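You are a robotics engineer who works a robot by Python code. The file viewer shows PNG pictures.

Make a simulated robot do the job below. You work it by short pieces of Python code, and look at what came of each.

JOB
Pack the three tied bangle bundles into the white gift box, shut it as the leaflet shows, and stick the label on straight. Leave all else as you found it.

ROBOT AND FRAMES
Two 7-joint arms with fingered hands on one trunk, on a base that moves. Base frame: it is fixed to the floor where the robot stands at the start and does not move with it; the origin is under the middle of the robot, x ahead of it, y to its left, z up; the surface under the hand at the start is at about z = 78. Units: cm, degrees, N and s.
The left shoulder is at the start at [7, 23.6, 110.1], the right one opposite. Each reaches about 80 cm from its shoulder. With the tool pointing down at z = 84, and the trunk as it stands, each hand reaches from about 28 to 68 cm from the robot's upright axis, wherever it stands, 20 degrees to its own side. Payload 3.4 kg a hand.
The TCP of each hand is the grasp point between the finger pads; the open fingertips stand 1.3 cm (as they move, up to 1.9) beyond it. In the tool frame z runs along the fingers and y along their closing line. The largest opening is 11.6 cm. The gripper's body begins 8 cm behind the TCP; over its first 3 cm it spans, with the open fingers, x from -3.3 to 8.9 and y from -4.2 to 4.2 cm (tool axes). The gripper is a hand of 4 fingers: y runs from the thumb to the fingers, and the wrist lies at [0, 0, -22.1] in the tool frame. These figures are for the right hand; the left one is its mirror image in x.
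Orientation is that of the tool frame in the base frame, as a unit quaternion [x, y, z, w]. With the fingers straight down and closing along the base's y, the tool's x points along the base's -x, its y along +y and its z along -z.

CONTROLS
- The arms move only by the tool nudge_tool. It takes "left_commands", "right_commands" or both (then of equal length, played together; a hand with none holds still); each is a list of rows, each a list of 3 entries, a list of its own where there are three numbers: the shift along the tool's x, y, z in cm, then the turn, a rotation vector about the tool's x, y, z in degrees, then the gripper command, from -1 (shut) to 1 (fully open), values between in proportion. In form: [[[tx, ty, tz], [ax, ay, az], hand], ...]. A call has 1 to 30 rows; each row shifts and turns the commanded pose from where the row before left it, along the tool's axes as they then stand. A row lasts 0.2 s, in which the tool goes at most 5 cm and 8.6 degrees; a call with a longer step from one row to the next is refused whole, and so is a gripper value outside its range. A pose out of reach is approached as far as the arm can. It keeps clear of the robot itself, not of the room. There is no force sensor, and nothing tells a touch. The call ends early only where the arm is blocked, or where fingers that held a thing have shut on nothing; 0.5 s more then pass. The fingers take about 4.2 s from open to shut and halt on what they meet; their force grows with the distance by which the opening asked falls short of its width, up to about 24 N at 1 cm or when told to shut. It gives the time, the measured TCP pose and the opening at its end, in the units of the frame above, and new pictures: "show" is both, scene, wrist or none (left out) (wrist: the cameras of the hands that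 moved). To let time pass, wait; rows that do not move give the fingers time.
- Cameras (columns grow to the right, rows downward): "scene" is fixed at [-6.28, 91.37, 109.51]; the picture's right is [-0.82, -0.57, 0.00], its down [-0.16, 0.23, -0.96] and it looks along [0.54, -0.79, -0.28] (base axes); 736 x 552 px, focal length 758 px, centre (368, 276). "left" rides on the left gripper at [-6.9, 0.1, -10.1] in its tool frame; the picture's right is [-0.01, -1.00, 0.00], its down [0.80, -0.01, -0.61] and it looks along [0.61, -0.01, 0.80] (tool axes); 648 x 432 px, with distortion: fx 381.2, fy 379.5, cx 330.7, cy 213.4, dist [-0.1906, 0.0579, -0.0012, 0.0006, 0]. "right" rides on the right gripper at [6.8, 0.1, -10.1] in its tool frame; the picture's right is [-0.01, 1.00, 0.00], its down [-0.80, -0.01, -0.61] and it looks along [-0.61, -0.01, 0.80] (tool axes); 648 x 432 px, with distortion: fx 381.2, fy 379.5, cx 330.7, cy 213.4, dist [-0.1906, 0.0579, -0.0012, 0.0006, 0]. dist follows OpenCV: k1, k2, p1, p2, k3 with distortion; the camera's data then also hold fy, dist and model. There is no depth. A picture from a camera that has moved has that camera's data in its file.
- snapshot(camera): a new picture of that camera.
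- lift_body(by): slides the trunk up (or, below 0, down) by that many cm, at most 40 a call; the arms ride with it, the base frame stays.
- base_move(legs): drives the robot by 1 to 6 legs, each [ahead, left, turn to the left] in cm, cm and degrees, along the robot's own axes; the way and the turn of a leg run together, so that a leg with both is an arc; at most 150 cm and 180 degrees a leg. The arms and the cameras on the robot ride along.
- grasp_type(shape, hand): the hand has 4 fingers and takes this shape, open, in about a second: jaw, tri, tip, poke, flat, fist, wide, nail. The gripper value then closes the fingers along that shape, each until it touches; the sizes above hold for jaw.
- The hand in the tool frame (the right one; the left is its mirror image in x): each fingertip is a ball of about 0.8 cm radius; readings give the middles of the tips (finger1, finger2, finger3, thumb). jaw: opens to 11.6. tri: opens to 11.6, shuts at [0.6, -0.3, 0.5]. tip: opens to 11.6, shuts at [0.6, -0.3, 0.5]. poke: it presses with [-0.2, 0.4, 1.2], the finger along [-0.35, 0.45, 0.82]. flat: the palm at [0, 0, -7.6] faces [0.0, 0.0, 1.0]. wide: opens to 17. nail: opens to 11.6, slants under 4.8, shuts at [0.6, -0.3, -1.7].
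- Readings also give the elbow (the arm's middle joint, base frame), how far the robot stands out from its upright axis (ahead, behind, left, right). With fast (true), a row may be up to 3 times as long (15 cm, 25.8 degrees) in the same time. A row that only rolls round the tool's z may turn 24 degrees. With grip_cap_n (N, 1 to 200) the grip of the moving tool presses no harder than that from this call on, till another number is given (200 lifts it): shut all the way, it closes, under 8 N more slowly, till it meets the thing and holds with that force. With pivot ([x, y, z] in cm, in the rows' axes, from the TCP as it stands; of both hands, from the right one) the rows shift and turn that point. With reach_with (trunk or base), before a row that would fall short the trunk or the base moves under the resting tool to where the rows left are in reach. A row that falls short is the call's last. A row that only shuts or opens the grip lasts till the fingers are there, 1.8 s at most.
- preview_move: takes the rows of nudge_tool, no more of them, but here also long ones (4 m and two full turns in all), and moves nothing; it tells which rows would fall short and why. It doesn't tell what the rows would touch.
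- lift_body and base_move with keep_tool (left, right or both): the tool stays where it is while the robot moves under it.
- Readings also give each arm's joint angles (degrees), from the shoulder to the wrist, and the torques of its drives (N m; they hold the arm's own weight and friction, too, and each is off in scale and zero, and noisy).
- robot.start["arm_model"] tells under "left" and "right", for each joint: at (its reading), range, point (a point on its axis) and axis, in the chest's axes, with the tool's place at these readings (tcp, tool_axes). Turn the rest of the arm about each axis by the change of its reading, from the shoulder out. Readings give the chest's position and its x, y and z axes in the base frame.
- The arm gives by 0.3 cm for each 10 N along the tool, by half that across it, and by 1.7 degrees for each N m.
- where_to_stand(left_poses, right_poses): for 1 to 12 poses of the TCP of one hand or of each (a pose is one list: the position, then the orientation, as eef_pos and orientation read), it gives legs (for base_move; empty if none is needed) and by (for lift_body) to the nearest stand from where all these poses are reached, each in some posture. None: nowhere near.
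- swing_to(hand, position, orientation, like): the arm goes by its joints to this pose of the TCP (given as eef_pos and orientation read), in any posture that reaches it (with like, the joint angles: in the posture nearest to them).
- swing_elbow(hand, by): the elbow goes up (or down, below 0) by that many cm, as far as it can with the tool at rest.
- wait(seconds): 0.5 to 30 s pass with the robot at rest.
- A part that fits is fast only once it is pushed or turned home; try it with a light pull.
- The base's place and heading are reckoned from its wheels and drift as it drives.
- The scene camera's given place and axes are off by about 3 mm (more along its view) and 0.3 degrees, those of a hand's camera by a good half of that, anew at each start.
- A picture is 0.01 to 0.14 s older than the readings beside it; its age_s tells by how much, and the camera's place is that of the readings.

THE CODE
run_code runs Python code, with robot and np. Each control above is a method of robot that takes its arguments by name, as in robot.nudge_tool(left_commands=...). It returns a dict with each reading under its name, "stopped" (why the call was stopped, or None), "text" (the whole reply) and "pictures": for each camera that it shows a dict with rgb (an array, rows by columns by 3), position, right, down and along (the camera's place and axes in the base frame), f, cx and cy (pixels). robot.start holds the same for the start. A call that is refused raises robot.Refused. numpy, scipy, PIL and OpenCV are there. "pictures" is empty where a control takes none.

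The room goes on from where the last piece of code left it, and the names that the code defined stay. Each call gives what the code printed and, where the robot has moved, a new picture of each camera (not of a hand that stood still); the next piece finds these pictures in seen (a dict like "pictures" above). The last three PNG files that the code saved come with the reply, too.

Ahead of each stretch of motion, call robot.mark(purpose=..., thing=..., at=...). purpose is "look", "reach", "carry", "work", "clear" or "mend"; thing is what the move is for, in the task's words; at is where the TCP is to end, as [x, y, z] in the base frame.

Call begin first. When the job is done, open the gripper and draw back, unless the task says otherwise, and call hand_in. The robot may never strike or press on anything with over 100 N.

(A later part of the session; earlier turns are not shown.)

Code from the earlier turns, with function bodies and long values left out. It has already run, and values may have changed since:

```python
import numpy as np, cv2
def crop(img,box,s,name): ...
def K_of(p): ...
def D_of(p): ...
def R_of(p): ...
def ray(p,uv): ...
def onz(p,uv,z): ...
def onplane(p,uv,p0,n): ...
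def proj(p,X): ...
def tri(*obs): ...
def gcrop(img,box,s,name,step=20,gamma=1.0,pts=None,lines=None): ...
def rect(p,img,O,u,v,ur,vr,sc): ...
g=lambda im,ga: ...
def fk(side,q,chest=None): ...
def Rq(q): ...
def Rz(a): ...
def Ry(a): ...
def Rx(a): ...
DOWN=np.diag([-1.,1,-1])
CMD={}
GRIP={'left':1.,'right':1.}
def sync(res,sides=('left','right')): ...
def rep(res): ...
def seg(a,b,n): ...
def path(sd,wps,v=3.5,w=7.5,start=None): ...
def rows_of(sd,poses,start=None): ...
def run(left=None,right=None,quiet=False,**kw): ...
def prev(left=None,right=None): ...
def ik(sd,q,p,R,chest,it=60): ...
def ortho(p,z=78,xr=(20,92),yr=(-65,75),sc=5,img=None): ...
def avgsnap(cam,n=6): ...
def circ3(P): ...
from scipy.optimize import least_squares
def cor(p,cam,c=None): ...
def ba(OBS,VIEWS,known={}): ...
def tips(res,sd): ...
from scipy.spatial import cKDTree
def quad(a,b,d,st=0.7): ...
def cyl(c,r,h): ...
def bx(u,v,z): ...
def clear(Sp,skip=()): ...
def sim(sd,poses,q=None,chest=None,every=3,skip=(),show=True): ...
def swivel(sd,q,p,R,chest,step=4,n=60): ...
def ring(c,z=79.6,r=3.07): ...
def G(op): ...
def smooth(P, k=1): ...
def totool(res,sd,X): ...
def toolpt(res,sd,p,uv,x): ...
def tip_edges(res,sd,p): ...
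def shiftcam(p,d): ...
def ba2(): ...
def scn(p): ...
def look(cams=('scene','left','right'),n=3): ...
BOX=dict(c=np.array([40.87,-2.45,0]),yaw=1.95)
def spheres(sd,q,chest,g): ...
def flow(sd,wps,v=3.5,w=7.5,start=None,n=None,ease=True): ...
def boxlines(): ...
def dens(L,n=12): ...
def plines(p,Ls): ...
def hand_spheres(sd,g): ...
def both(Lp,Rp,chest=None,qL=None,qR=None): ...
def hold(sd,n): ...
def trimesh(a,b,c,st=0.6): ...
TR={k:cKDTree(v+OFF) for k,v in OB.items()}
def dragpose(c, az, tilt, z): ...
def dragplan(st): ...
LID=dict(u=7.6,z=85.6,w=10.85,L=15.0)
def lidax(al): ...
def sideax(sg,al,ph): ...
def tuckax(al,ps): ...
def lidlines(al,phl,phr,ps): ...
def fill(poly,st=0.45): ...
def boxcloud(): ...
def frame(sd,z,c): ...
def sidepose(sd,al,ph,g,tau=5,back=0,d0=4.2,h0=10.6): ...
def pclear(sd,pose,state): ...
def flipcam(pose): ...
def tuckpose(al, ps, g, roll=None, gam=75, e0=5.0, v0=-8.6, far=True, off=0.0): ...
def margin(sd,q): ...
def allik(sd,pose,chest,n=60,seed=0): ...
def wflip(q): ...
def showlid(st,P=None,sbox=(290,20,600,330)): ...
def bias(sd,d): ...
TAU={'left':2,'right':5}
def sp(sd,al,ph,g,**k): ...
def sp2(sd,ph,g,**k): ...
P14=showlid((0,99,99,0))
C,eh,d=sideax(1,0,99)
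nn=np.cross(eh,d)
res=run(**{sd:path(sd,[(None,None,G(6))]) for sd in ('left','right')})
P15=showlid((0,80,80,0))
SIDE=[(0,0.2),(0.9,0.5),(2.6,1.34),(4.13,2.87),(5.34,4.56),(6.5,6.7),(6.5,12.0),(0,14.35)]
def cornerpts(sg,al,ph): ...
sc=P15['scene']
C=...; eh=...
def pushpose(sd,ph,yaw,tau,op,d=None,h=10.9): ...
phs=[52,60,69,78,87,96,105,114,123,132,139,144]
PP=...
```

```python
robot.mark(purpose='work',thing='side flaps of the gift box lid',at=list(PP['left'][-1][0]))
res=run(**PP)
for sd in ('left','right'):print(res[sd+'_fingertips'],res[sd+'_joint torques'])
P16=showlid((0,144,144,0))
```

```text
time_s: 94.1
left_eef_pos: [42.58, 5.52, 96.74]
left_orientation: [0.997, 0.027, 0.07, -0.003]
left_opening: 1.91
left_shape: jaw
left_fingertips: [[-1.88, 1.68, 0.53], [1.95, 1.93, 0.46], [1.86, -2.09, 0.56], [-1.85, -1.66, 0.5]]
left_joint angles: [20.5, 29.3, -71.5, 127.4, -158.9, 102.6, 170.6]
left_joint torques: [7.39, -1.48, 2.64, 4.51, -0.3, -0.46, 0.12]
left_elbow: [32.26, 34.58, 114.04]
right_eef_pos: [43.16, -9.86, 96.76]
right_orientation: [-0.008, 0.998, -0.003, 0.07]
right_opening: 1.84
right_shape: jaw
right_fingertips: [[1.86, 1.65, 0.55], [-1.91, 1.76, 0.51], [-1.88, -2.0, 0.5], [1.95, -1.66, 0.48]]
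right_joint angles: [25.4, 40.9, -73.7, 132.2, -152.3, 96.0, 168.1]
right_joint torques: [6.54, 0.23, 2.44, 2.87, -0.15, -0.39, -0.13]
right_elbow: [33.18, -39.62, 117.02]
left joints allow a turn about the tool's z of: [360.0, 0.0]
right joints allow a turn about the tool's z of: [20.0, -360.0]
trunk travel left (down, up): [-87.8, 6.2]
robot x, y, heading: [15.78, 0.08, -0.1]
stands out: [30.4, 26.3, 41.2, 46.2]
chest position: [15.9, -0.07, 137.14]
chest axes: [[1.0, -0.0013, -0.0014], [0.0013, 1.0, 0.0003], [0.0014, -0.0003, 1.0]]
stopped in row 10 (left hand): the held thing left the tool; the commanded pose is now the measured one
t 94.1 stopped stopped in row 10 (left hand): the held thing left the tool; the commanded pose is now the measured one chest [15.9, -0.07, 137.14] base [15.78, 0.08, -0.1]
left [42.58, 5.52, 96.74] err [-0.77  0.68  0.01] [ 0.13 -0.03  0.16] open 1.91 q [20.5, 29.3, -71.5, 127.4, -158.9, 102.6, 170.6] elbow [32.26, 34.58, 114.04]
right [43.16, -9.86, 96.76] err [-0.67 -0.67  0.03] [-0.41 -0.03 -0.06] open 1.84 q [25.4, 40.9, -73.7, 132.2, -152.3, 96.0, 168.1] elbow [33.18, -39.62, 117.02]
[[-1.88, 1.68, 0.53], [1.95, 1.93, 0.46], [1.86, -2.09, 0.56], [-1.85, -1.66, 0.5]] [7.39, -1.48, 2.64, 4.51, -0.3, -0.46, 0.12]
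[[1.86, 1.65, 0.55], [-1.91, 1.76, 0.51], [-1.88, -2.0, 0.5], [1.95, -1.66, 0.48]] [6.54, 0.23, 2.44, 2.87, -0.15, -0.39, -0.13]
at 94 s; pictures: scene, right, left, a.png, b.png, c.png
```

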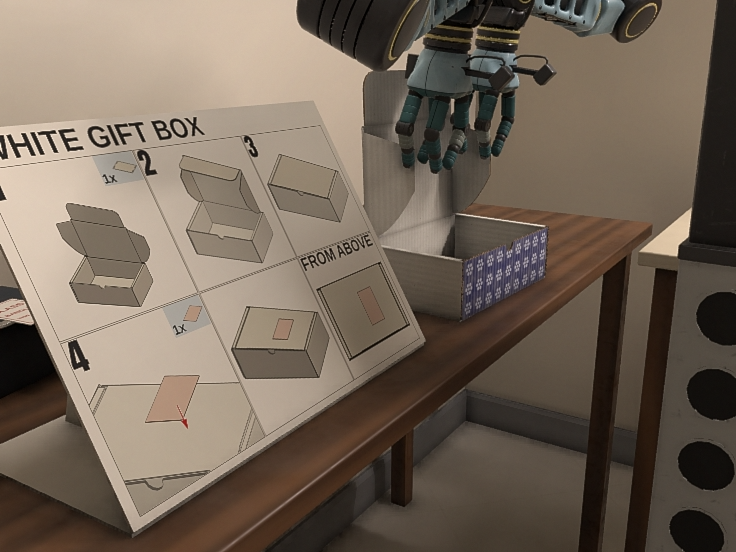

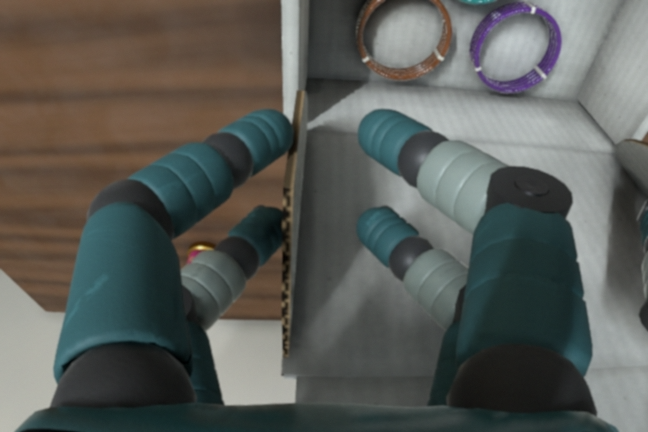

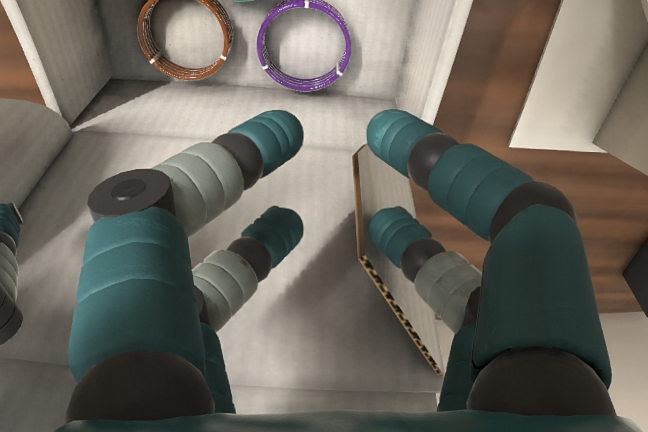

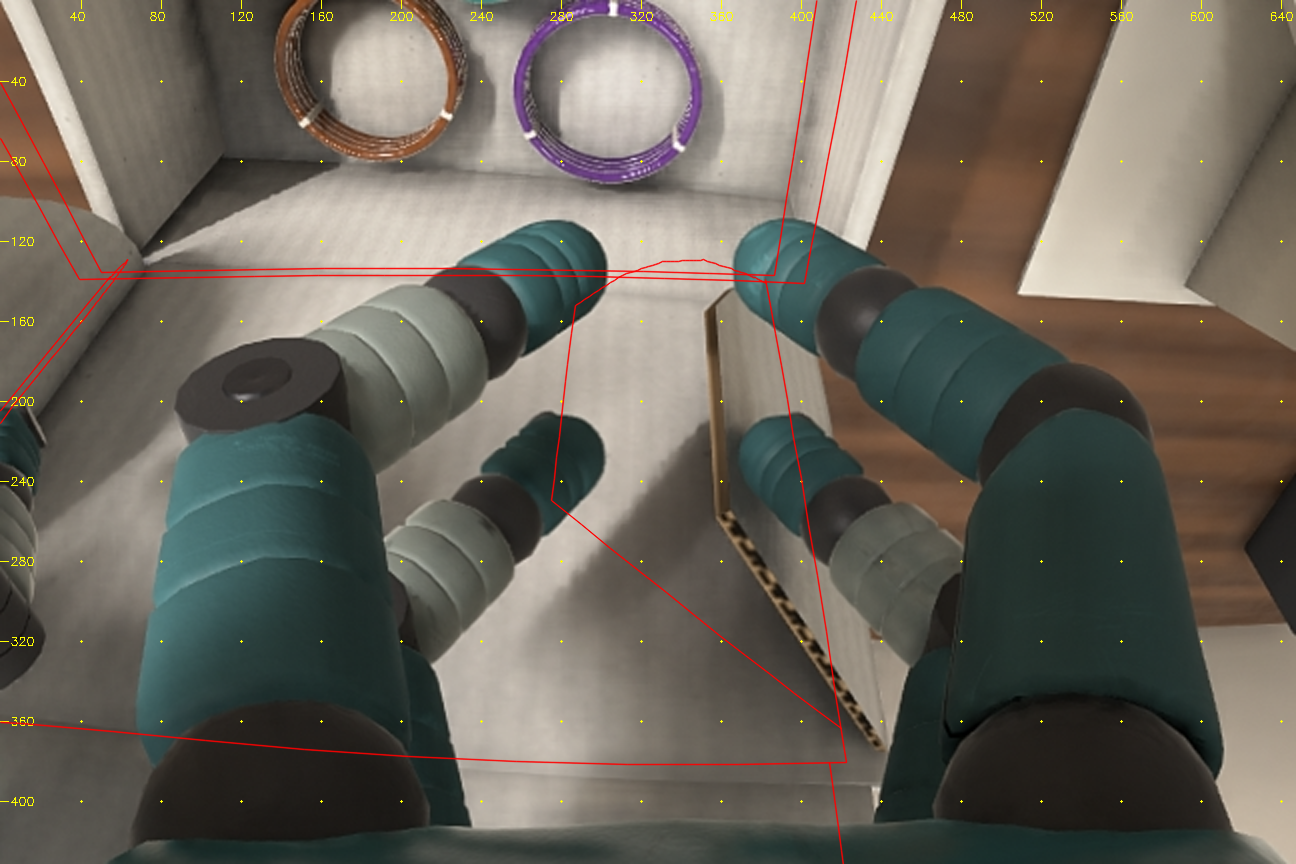

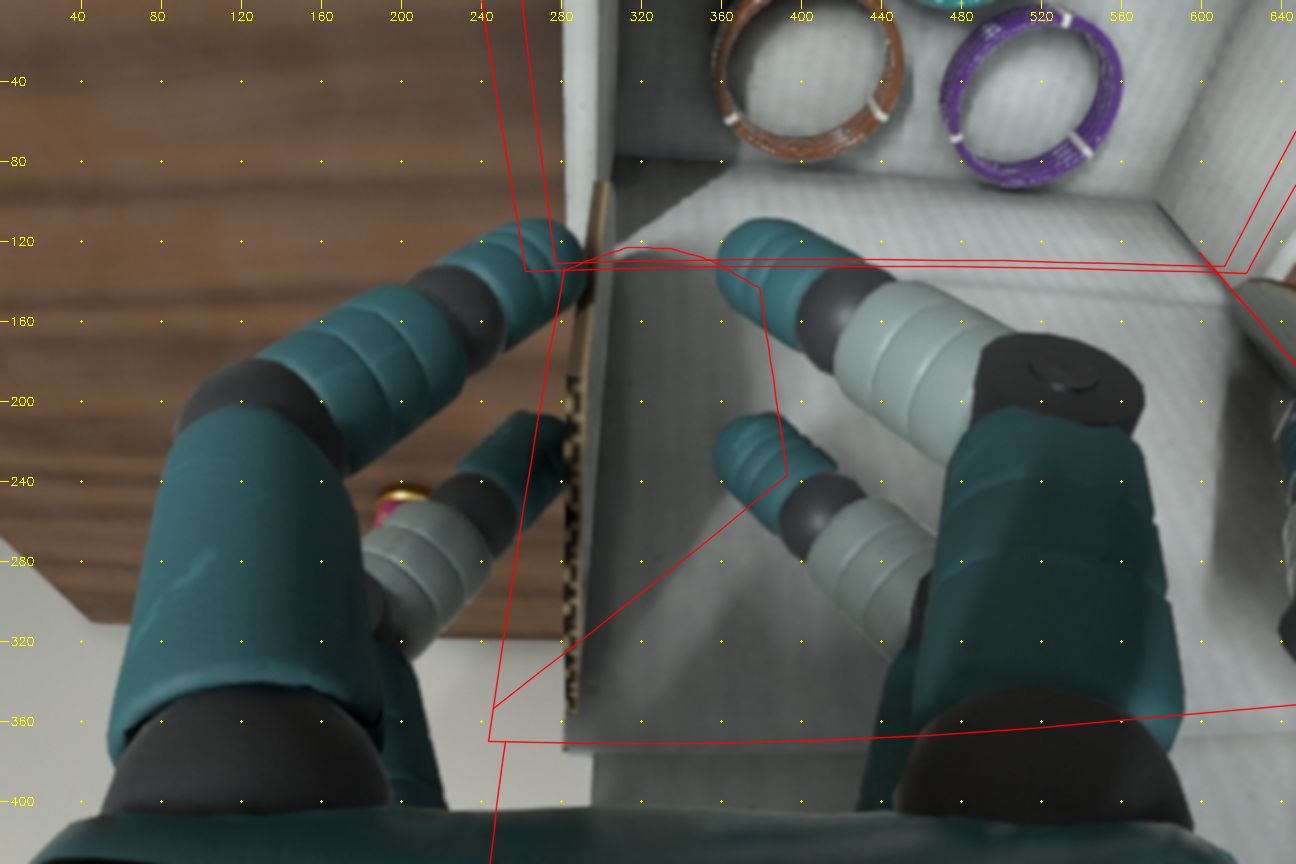

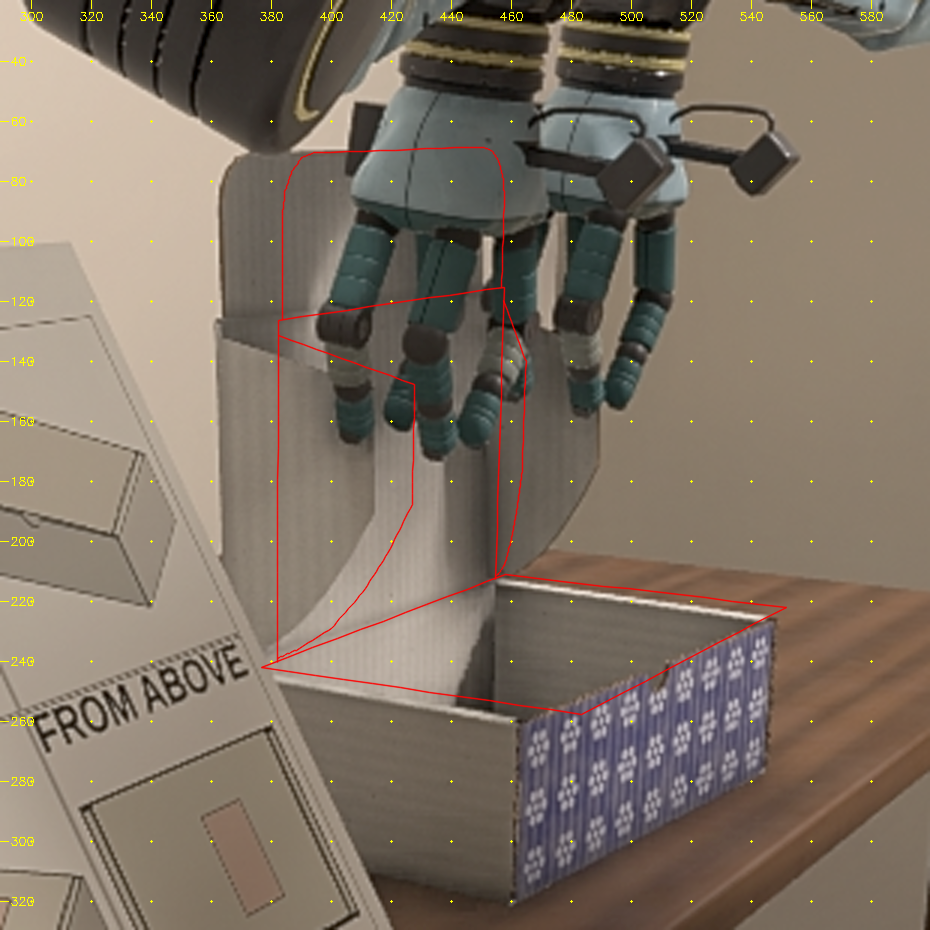

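```python
sync(res)
def feat(name,st):
    al,pl,pr,ps=st
    B={'FLT':(-7.65,12.15,85.65),'FRT':(-7.65,-12.15,85.65),'FLB':(-7.65,12.15,78),'FRB':(-7.65,-12.15,78),'BLT':(7.7,12.15,85.65),'BRT':(7.7,-12.15,85.65),'BLB':(7.7,12.15,78),'BRB':(7.7,-12.15,78),
       'bli':(7.5,11.15,78.25),'bri':(7.5,-11.15,78.25),'blti':(7.5,11.15,85.65),'brti':(7.5,-11.15,85.65),'nl':(-7.55,1.1,85.65),'nr':(-7.55,-1.1,85.65)}
    if name in B:return bx(*B[name])
    O,eh,n,v=lidax(al)
    if name in('LTL','LTR'):return O+LID['L']*eh+(1 if name=='LTL' else -1)*10.95*v
    if name[:2] in('LF','RF'):return cornerpts(1 if name[0]=='L' else -1,al,pl if name[0]=='L' else pr)[{'1':6,'2':5,'0':7}[name[2]]]
def fitbox(P,obs,st0,lines=(),fix=()):
    x0=np.r_[BOX['c'][:2],BOX['yaw'],st0];w=np.array([5,5,10,30,60,60,60.])
    for i in fix:w[i]=0.01
    def f(x):
        BOX['c']=np.r_[x[:2],0];BOX['yaw']=x[2];o=[proj(P[c],feat(n,x[3:]))[0]-uv for c,n,uv in obs]
        for c,fn,uv in lines:
            a,b=fn(x[3:]);oo,d=ray(P[c],uv);nn=np.cross(a-oo,b-oo);o.append([P[c]['f']*d@nn/np.linalg.norm(nn)])
        return np.r_[np.concatenate(o),(x-x0)/w]
    r_=least_squares(f,x0,loss='soft_l1',f_scale=2);e=f(r_.x);print('box',r_.x[:3],'state',r_.x[3:],'res',e[:-7].round(1));return tuple(r_.x[3:])
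st=fitbox(P16,[('scene','FLT',(463,259.5)),('scene','FRT',(548.3,226)),('scene','FLB',(460.5,320.5)),('scene','FRB',(545,277)),('scene','LTL',(362,126.3)),('scene','LF2',(414.7,192)),('scene','RF2',(489.5,173)),
 ('left','bri',(110.5,78.5)),('left','brti',(71,131)),('left','LF2',(354.5,156)),('left','LF1',(360,256)),('left','LF0',(441,373)),
 ('right','bli',(578,100)),('right','bri',(306,78)),('right','RF2',(301,91)),('right','RF1',(287,187)),('right','LTR',(283,374))],(0,120,95,0))
P16=showlid(st,P16)
```

```text
box [40.94 -0.31 -2.06] state [ -1.83 129.71  91.88   0.  ] res [ 1.1  1.  -0.7 -0.8  1.5  0.2 -0.7 -1.   2.7  0.3  1.6 -2.6 -0.1  0.8  2.2  2.6 -3.   2.6 -0.3  0.8  1.6  3.3  1.5  5.8 -4.5 -2.3  0.8 -1.5 -1.
 -0.3  0.7 -0.9 -1.  -0.6]
at 94 s; pictures: a.png, b.png, c.png
```

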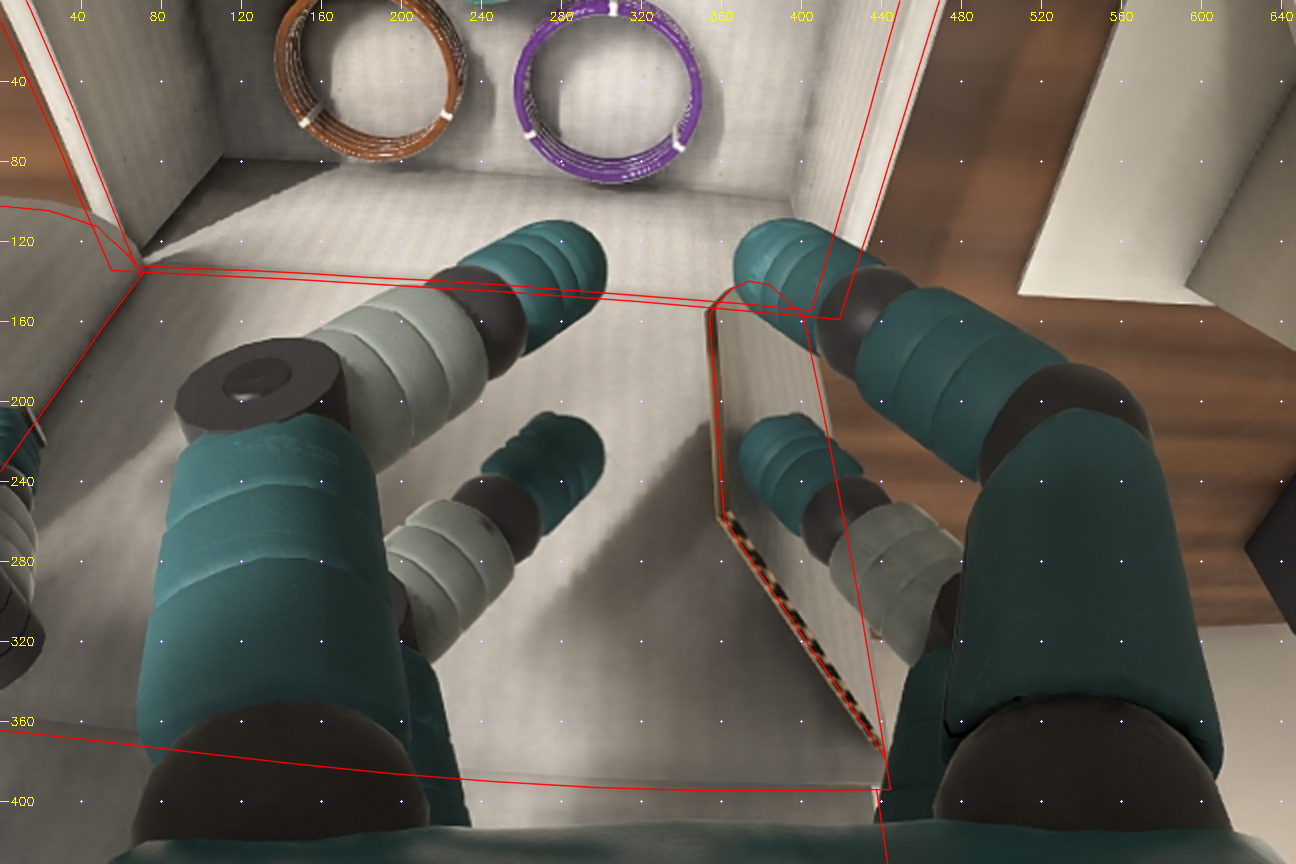

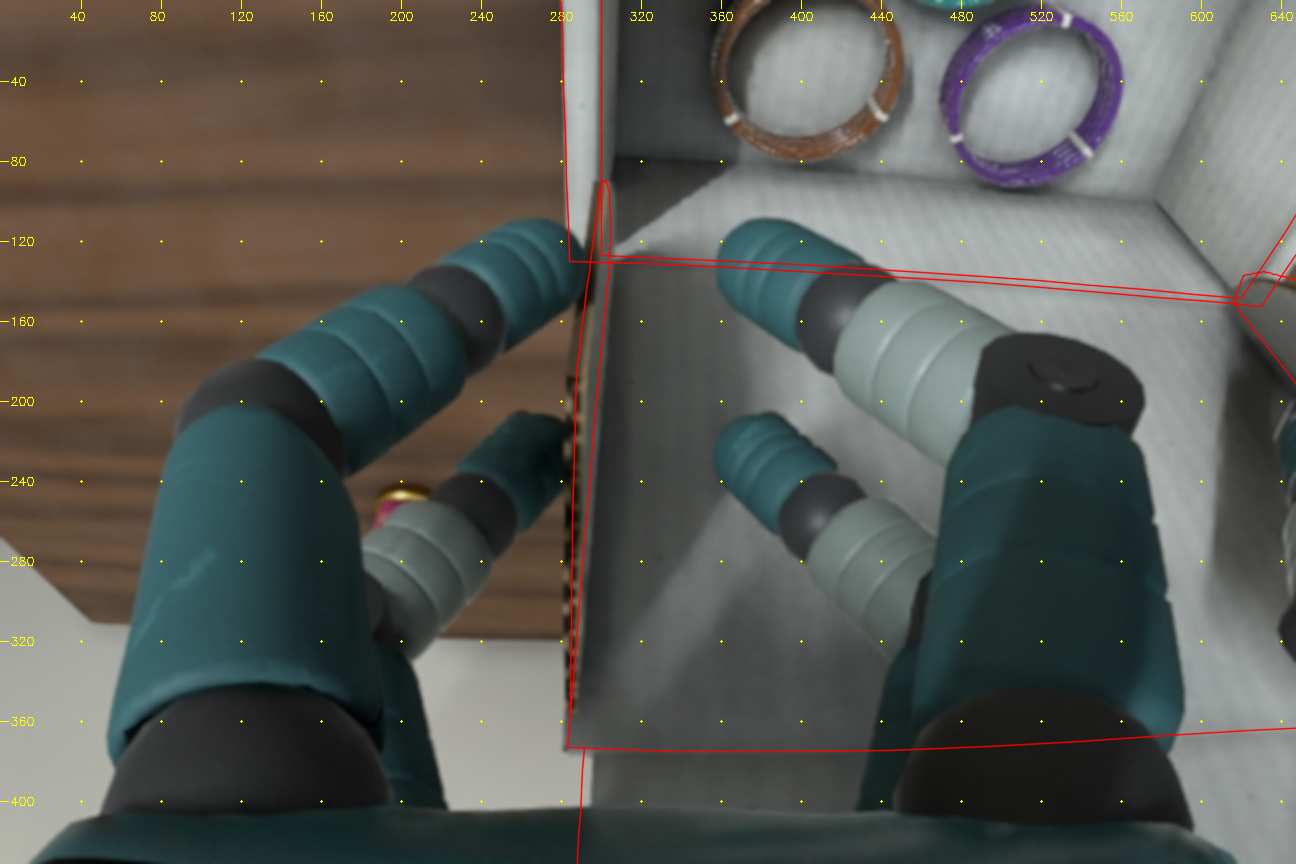

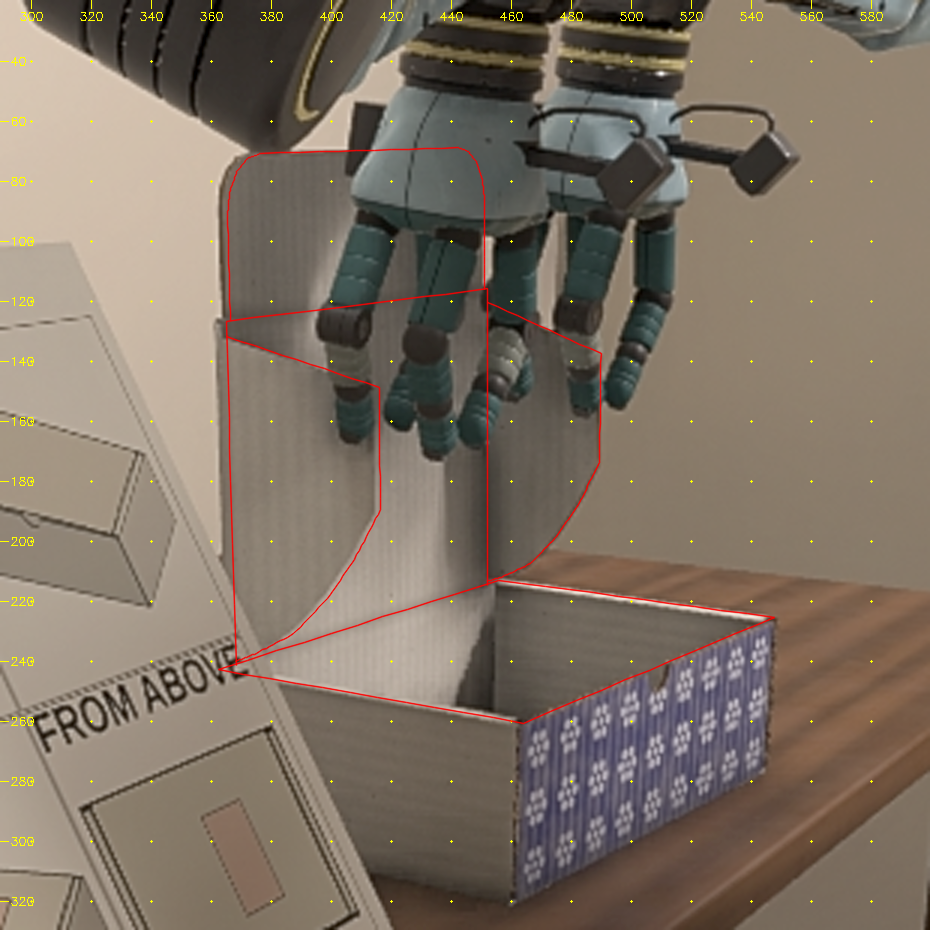

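```python
def tiprep(res,st):
    for sd,sg in (('left',1),('right',-1)):
        O,eh,n,v=lidax(st[0]);C=O+sg*LID['w']*v
        print(sd,[(round((T-C)@(sg*v),2),round((T-C)@n,2),round((T-C)@eh,2)) for T in tips(res,sd)])
tiprep(res,st)
def rel(sd,d,n,g=None): return seg((CMD[sd][0],CMD[sd][1],GRIP[sd]),(CMD[sd][0]+d,CMD[sd][1],GRIP[sd] if g is None else g),n)
A=dict(left=rel('left',[1.3,-1.0,0],4),right=rel('right',[0.4,1.0,0],4));both(A['left'],A['right'])
res=run(**A)
for sd in ('left','right'):print(res[sd+'_fingertips'],res[sd+'_joint torques'])
P17=showlid((-2,146,112,0))
```

```text
left [(np.float64(-6.84), np.float64(8.12), np.float64(10.09)), (np.float64(-6.75), np.float64(4.35), np.float64(10.82)), (np.float64(-2.75), np.float64(4.79), np.float64(10.7)), (np.float64(-3.51), np.float64(8.4), np.float64(10.13))]
right [(np.float64(-2.99), np.float64(7.21), np.float64(10.12)), (np.float64(-3.3), np.float64(3.51), np.float64(10.8)), (np.float64(0.46), np.float64(3.35), np.float64(10.84)), (np.float64(0.32), np.float64(7.14), np.float64(10.2))]
hand-hand [3.6 3.1 2.6 2.2]
t 95.7 stopped None chest [15.92, -0.08, 137.13] base [15.78, 0.08, -0.1]
left [43.98, 4.37, 96.65] err [ 0.1  -0.15 -0.09] [-0.11 -0.12 -0.01] open 1.83 q [21.9, 26.6, -70.8, 124.3, -158.0, 102.7, 169.6] elbow [33.29, 33.49, 113.74]
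right [43.6, -8.97, 96.81] err [ 0.04 -0.11  0.05] [0.21 0.   0.24] open 1.81 q [26.0, 38.5, -73.7, 130.7, -152.4, 97.0, 168.2] elbow [33.34, -38.76, 117.0]
[[-1.88, 1.68, 0.53], [1.88, 1.84, 0.55], [1.94, -1.69, 0.52], [-1.85, -1.66, 0.5]] [7.28, -0.74, 2.39, 4.43, -0.3, -0.01, 0.23]
[[1.86, 1.82, 0.5], [-1.87, 1.59, 0.57], [-1.86, -1.52, 0.4], [1.92, -1.81, 0.49]] [6.38, 0.48, 2.72, 3.16, -0.09, -0.1, -0.09]
at 96 s; pictures: scene, right, left, a.png, b.png, c.png
```

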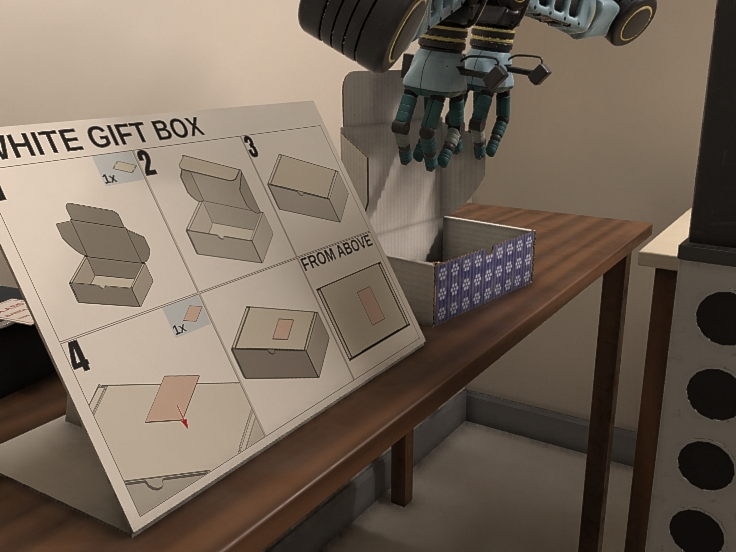

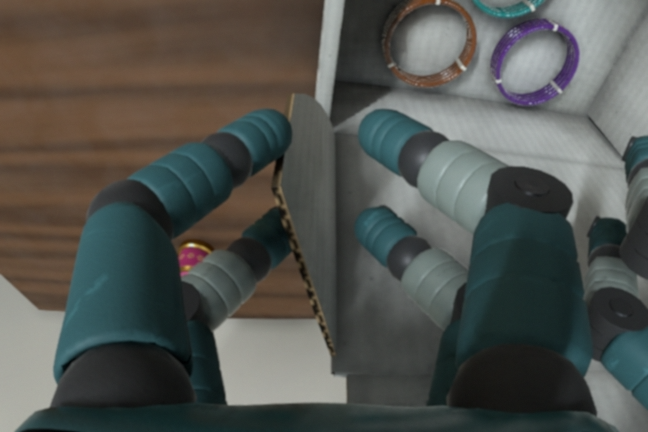

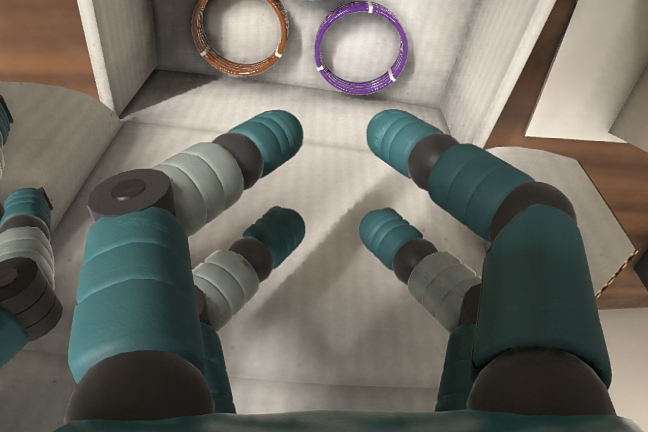

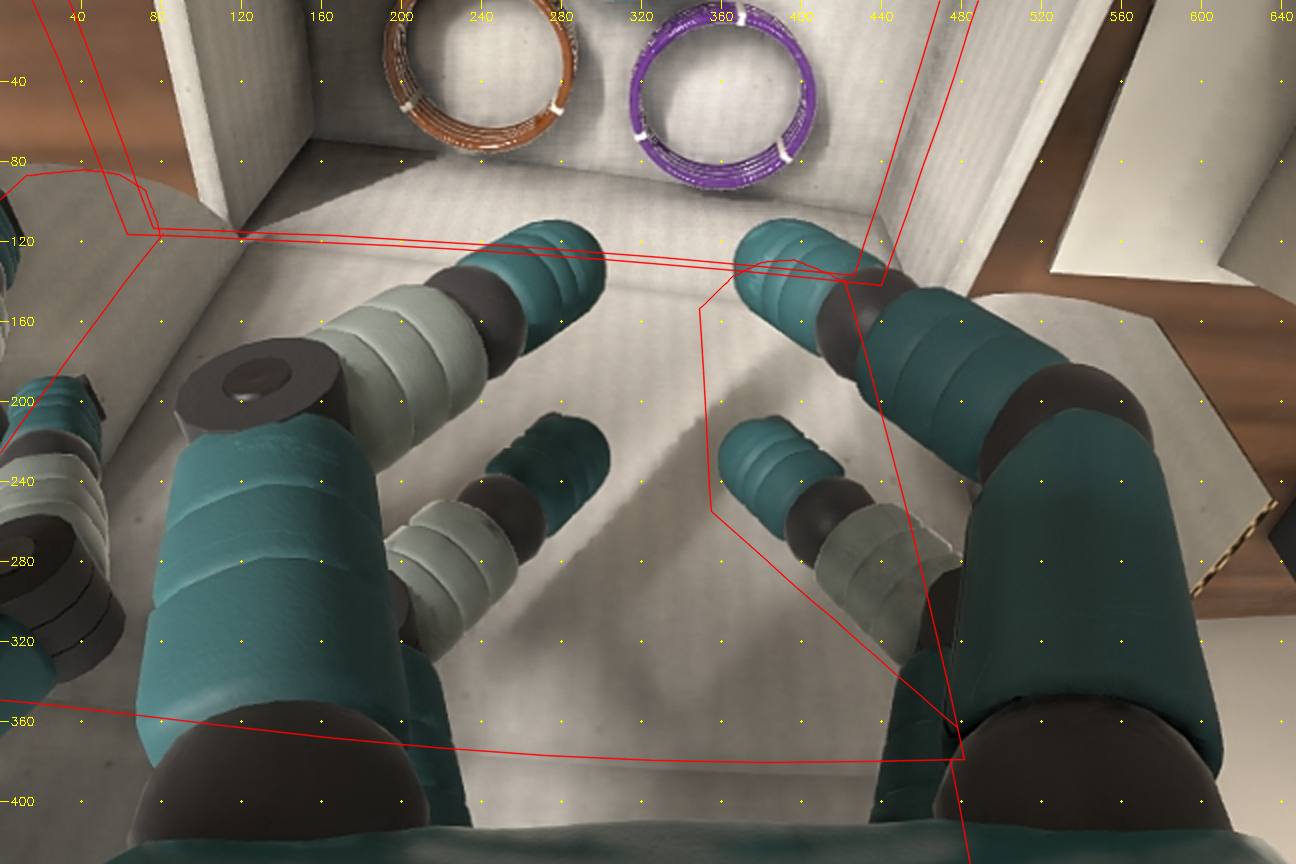

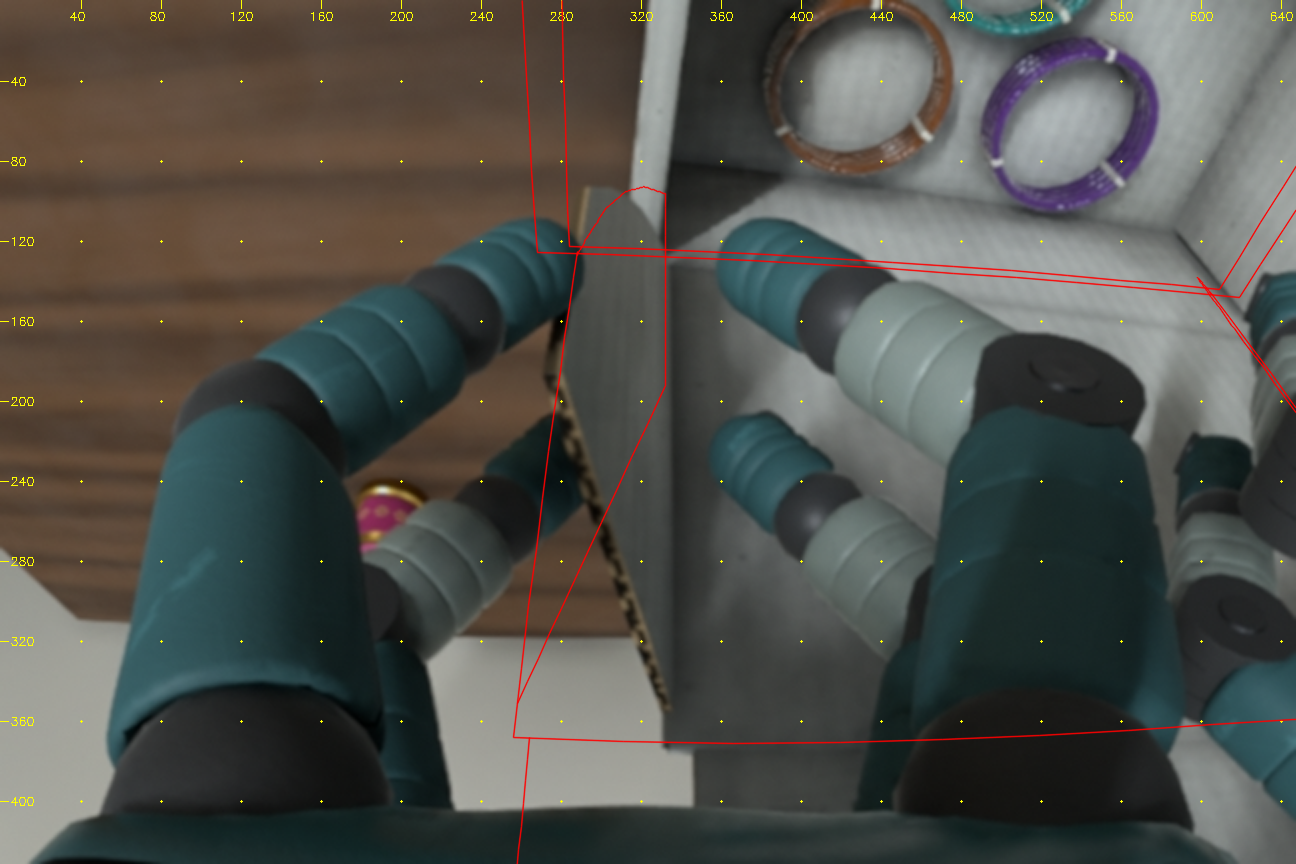

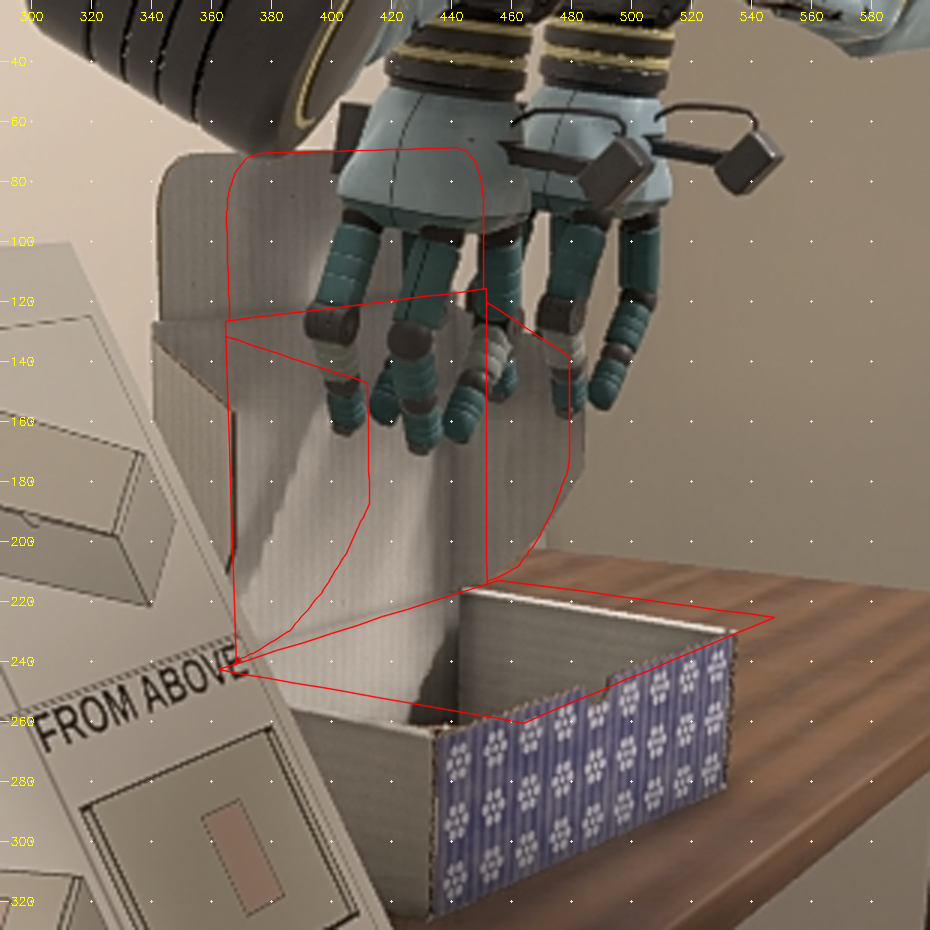

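```python
st=fitbox(P17,[('scene','FLT',(434,263)),('scene','FRT',(535,230)),('scene','FLB',(432.5,326)),('scene','FRB',(532,283)),('scene','LTL',(340.3,126.7)),('scene','LF1',(367.5,157)),('scene','LF2',(367.5,202)),('scene','RF2',(484.3,175.5)),
 ('left','bri',(156,69)),('left','brti',(120,117.5)),('left','bli',(439,107)),('left','LF2',(577.5,158.5)),('left','LF1',(636,250)),
 ('right','bli',(587,115)),('right','bri',(334,81)),('right','RF2',(292.5,93)),('right','RF1',(275,187)),('right','LTR',(333,373))],(0,70,80,0))
tiprep(res,st)
P17=showlid(st,P17)
```

```text
box [42.03  3.03 -5.65] state [-0.96 71.58 67.69  0.  ] res [ 0.7  2.1 -0.3 -0.2  0.8  0.4 -0.5 -1.2  1.7  0.9  2.1 -0.7  2.8 -1.9 -0.1 -0.8  2.4 -0.1  0.1  2.8 -1.7  0.1  0.2  2.9  0.1  0.9 -3.  -1.2 -2.3
 -3.7 -1.4  1.3  1.  -0.9  2.7 -1.9]
left [(np.float64(-11.31), np.float64(7.48), np.float64(10.13)), (np.float64(-10.9), np.float64(3.78), np.float64(10.71)), (np.float64(-7.41), np.float64(4.26), np.float64(10.74)), (np.float64(-8.01), np.float64(7.96), np.float64(10.16))]
right [(np.float64(-0.7), np.float64(7.01), np.float64(10.33)), (np.float64(-0.91), np.float64(3.31), np.float64(10.85)), (np.float64(2.18), np.float64(2.98), np.float64(11.03)), (np.float64(2.91), np.float64(6.64), np.float64(10.35))]
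at 96 s; pictures: a.png, b.png, c.png
```

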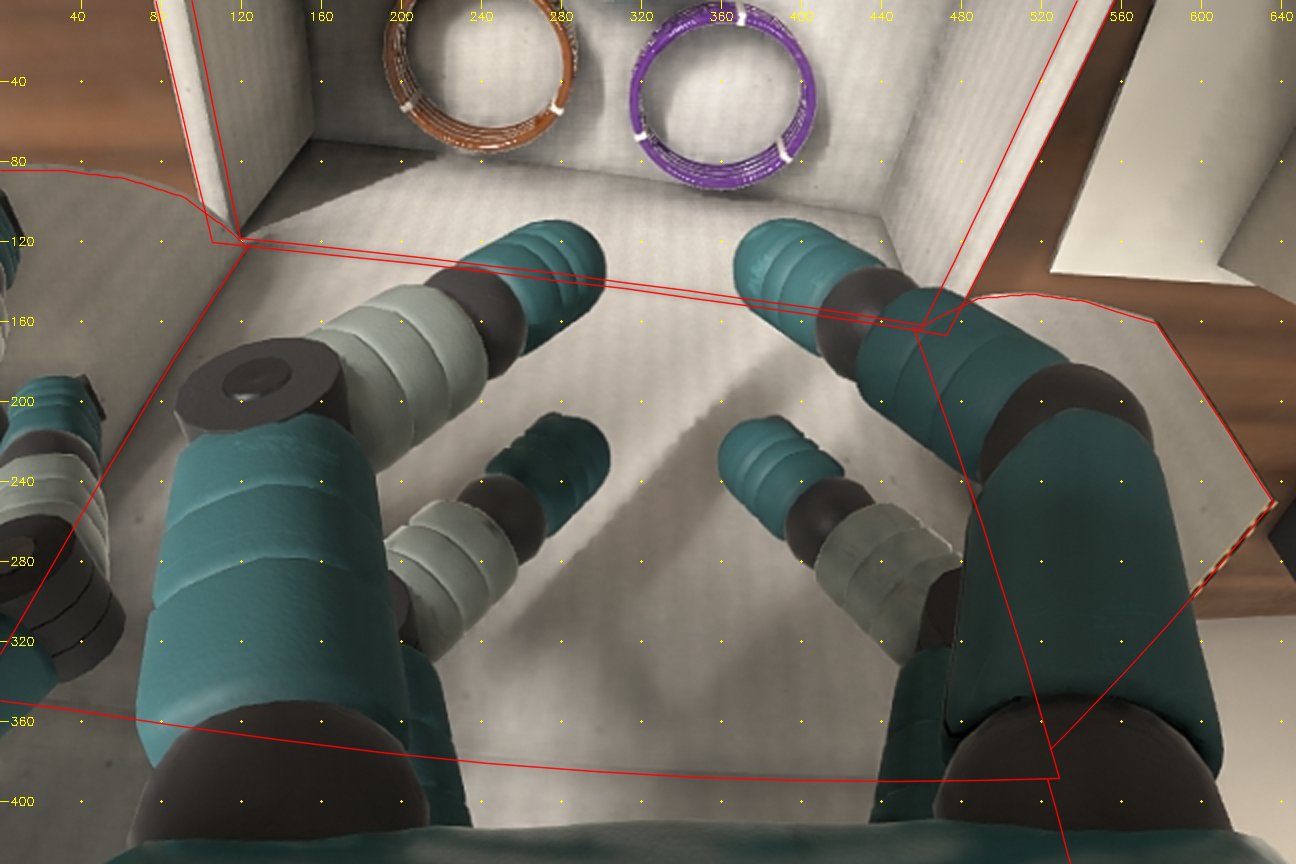

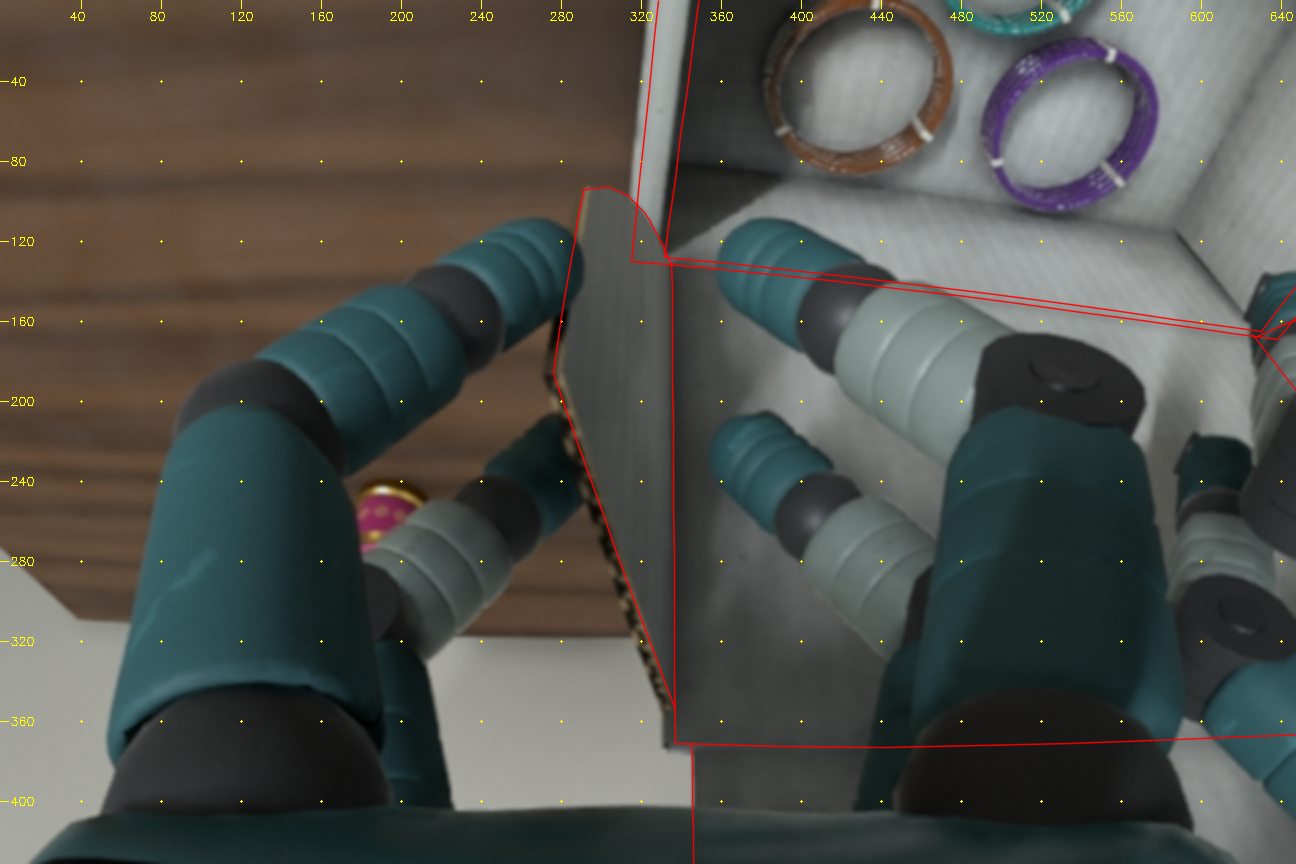

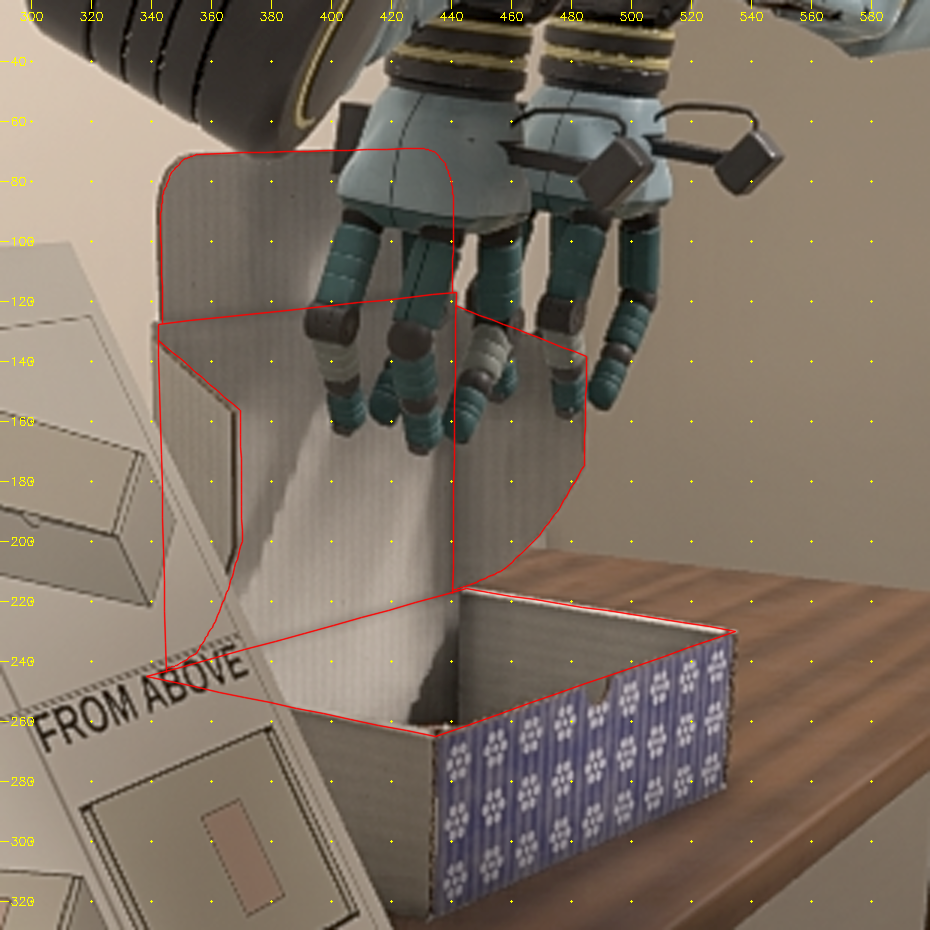

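```python
def pathclear(sd,poses,state,every=1):
    T={k:cKDTree(X) for k,X in list(zip(('lid','L','R','tuck'),[fill(L) for L in lidlines(*state)]))+[('box',boxcloud())]};T['leaf']=TR['leaflet']
    rows={k:[] for k in T}
    for p in poses[::every]:
        h=hand_spheres(sd,p[2]);H=p[0]+h[:,:3]@p[1].T
        for k in T:rows[k].append((T[k].query(H)[0]-h[:,3]).min())
    for k,v in rows.items():
        if min(v)<4:print(' ',sd,k,np.round(v,1))
Rw=Rz(BOX['yaw'])@DOWN;Rw8=Ry(-3)@Rw
Rp=flow('right',[(CMD['right'][0]+[-2.5,-1.3,0],None,G(3)),(bx(-2.6,-13,94),Rw8,G(3.6)),(bx(-2.6,-11.65,89),Rw8),(bx(-2.6,-11.65,84.6),Rw8)],v=2.6)
Lp=flow('left',[((43,6,100.5),None),((42.5,10,104),Rz(150)@DOWN,G(2.8))],n=len(Rp))
pathclear('right',Rp,(-1,71,54,0));pathclear('left',Lp,(-1,71,54,0));both(Lp,Rp);sim('right',Rp,every=3,skip=('lid','box'));sim('left',Lp,every=3,skip=('lid','box'));prev(left=Lp,right=Rp)
```

```text
right lid [3.5 5.2 7.3 7.2 6.4 6.3 6.3 6.3]
  right R [-0.4 -0.1  2.   2.4  2.4  2.3  2.3  2.3]
  right tuck [3.8 5.5 6.7 6.7 6.5 6.6 7.3 7.8]
  right box [9.5 9.5 8.  5.9 3.7 1.7 1.3 1.3]
  left lid [3.5 4.1 4.6 5.  5.3 5.4 5.4 5.4]
  left tuck [3.5 4.1 4.6 4.8 4.4 4.1 3.8 3.6]
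hand-hand [3.5 5.2 7.1 8.2 8.5 8.1 8.2 8.4]
0 [42.6  -9.54 96.76] e0.0 [  25   40  -74  132 -153   97  169] elb [ 33. -39. 117.] hand ('pots', 23.0) arm ('leaflet', 30.9)
3 [38.19 -9.29 92.81] e0.0 [  13   39  -72  129 -159   94  172] elb [ 29. -39. 115.] hand ('pots', 24.3) arm ('leaflet', 30.2)
6 [38.3  -8.3  85.64] e0.0 [  11   34  -75  114 -163   83  170] elb [ 28. -37. 114.] hand ('pots', 22.2) arm ('leaflet', 27.7)
7 [38.3 -8.3 84.6] e0.0 [  11   34  -75  112 -163   81  170] elb [ 28. -37. 114.] hand ('pots', 22.1) arm ('leaflet', 27.5)
0 [43.55  4.99 98.1 ] e0.0 [  22   27  -70  127 -157  105  170] elb [ 33.  34. 114.] hand ('leaflet', 11.4) arm ('leaflet', 11.0)
3 [ 42.7    7.72 102.52] e0.0 [  25   33  -65  136 -145  110  160] elb [ 34.  36. 116.] hand ('leaflet', 9.7) arm ('leaflet', 11.1)
6 [ 42.5    9.78 103.97] e0.0 [  30   38  -63  138 -134  110  143] elb [ 35.  38. 118.] hand ('leaflet', 8.5) arm ('leaflet', 11.6)
7 [ 42.5  10.  104. ] e0.0 [  30   38  -63  137 -133  109  140] elb [ 35.  38. 118.] hand ('leaflet', 8.2) arm ('leaflet', 11.7)
left every row is in reach
left fingertips at the last pose, as now bent (base frame): [[40.1, 9.5, 103.5], [43.3, 7.5, 103.5], [45.1, 10.5, 103.5], [41.8, 12.4, 103.5]]
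right every row is in reach
right fingertips at the last pose, as now bent (base frame): [[36.7, -6.4, 84.0], [40.4, -6.9, 84.2], [40.1, -10.3, 84.2], [36.3, -10.0, 84.0]]
at 96 s; pictures: scene
```

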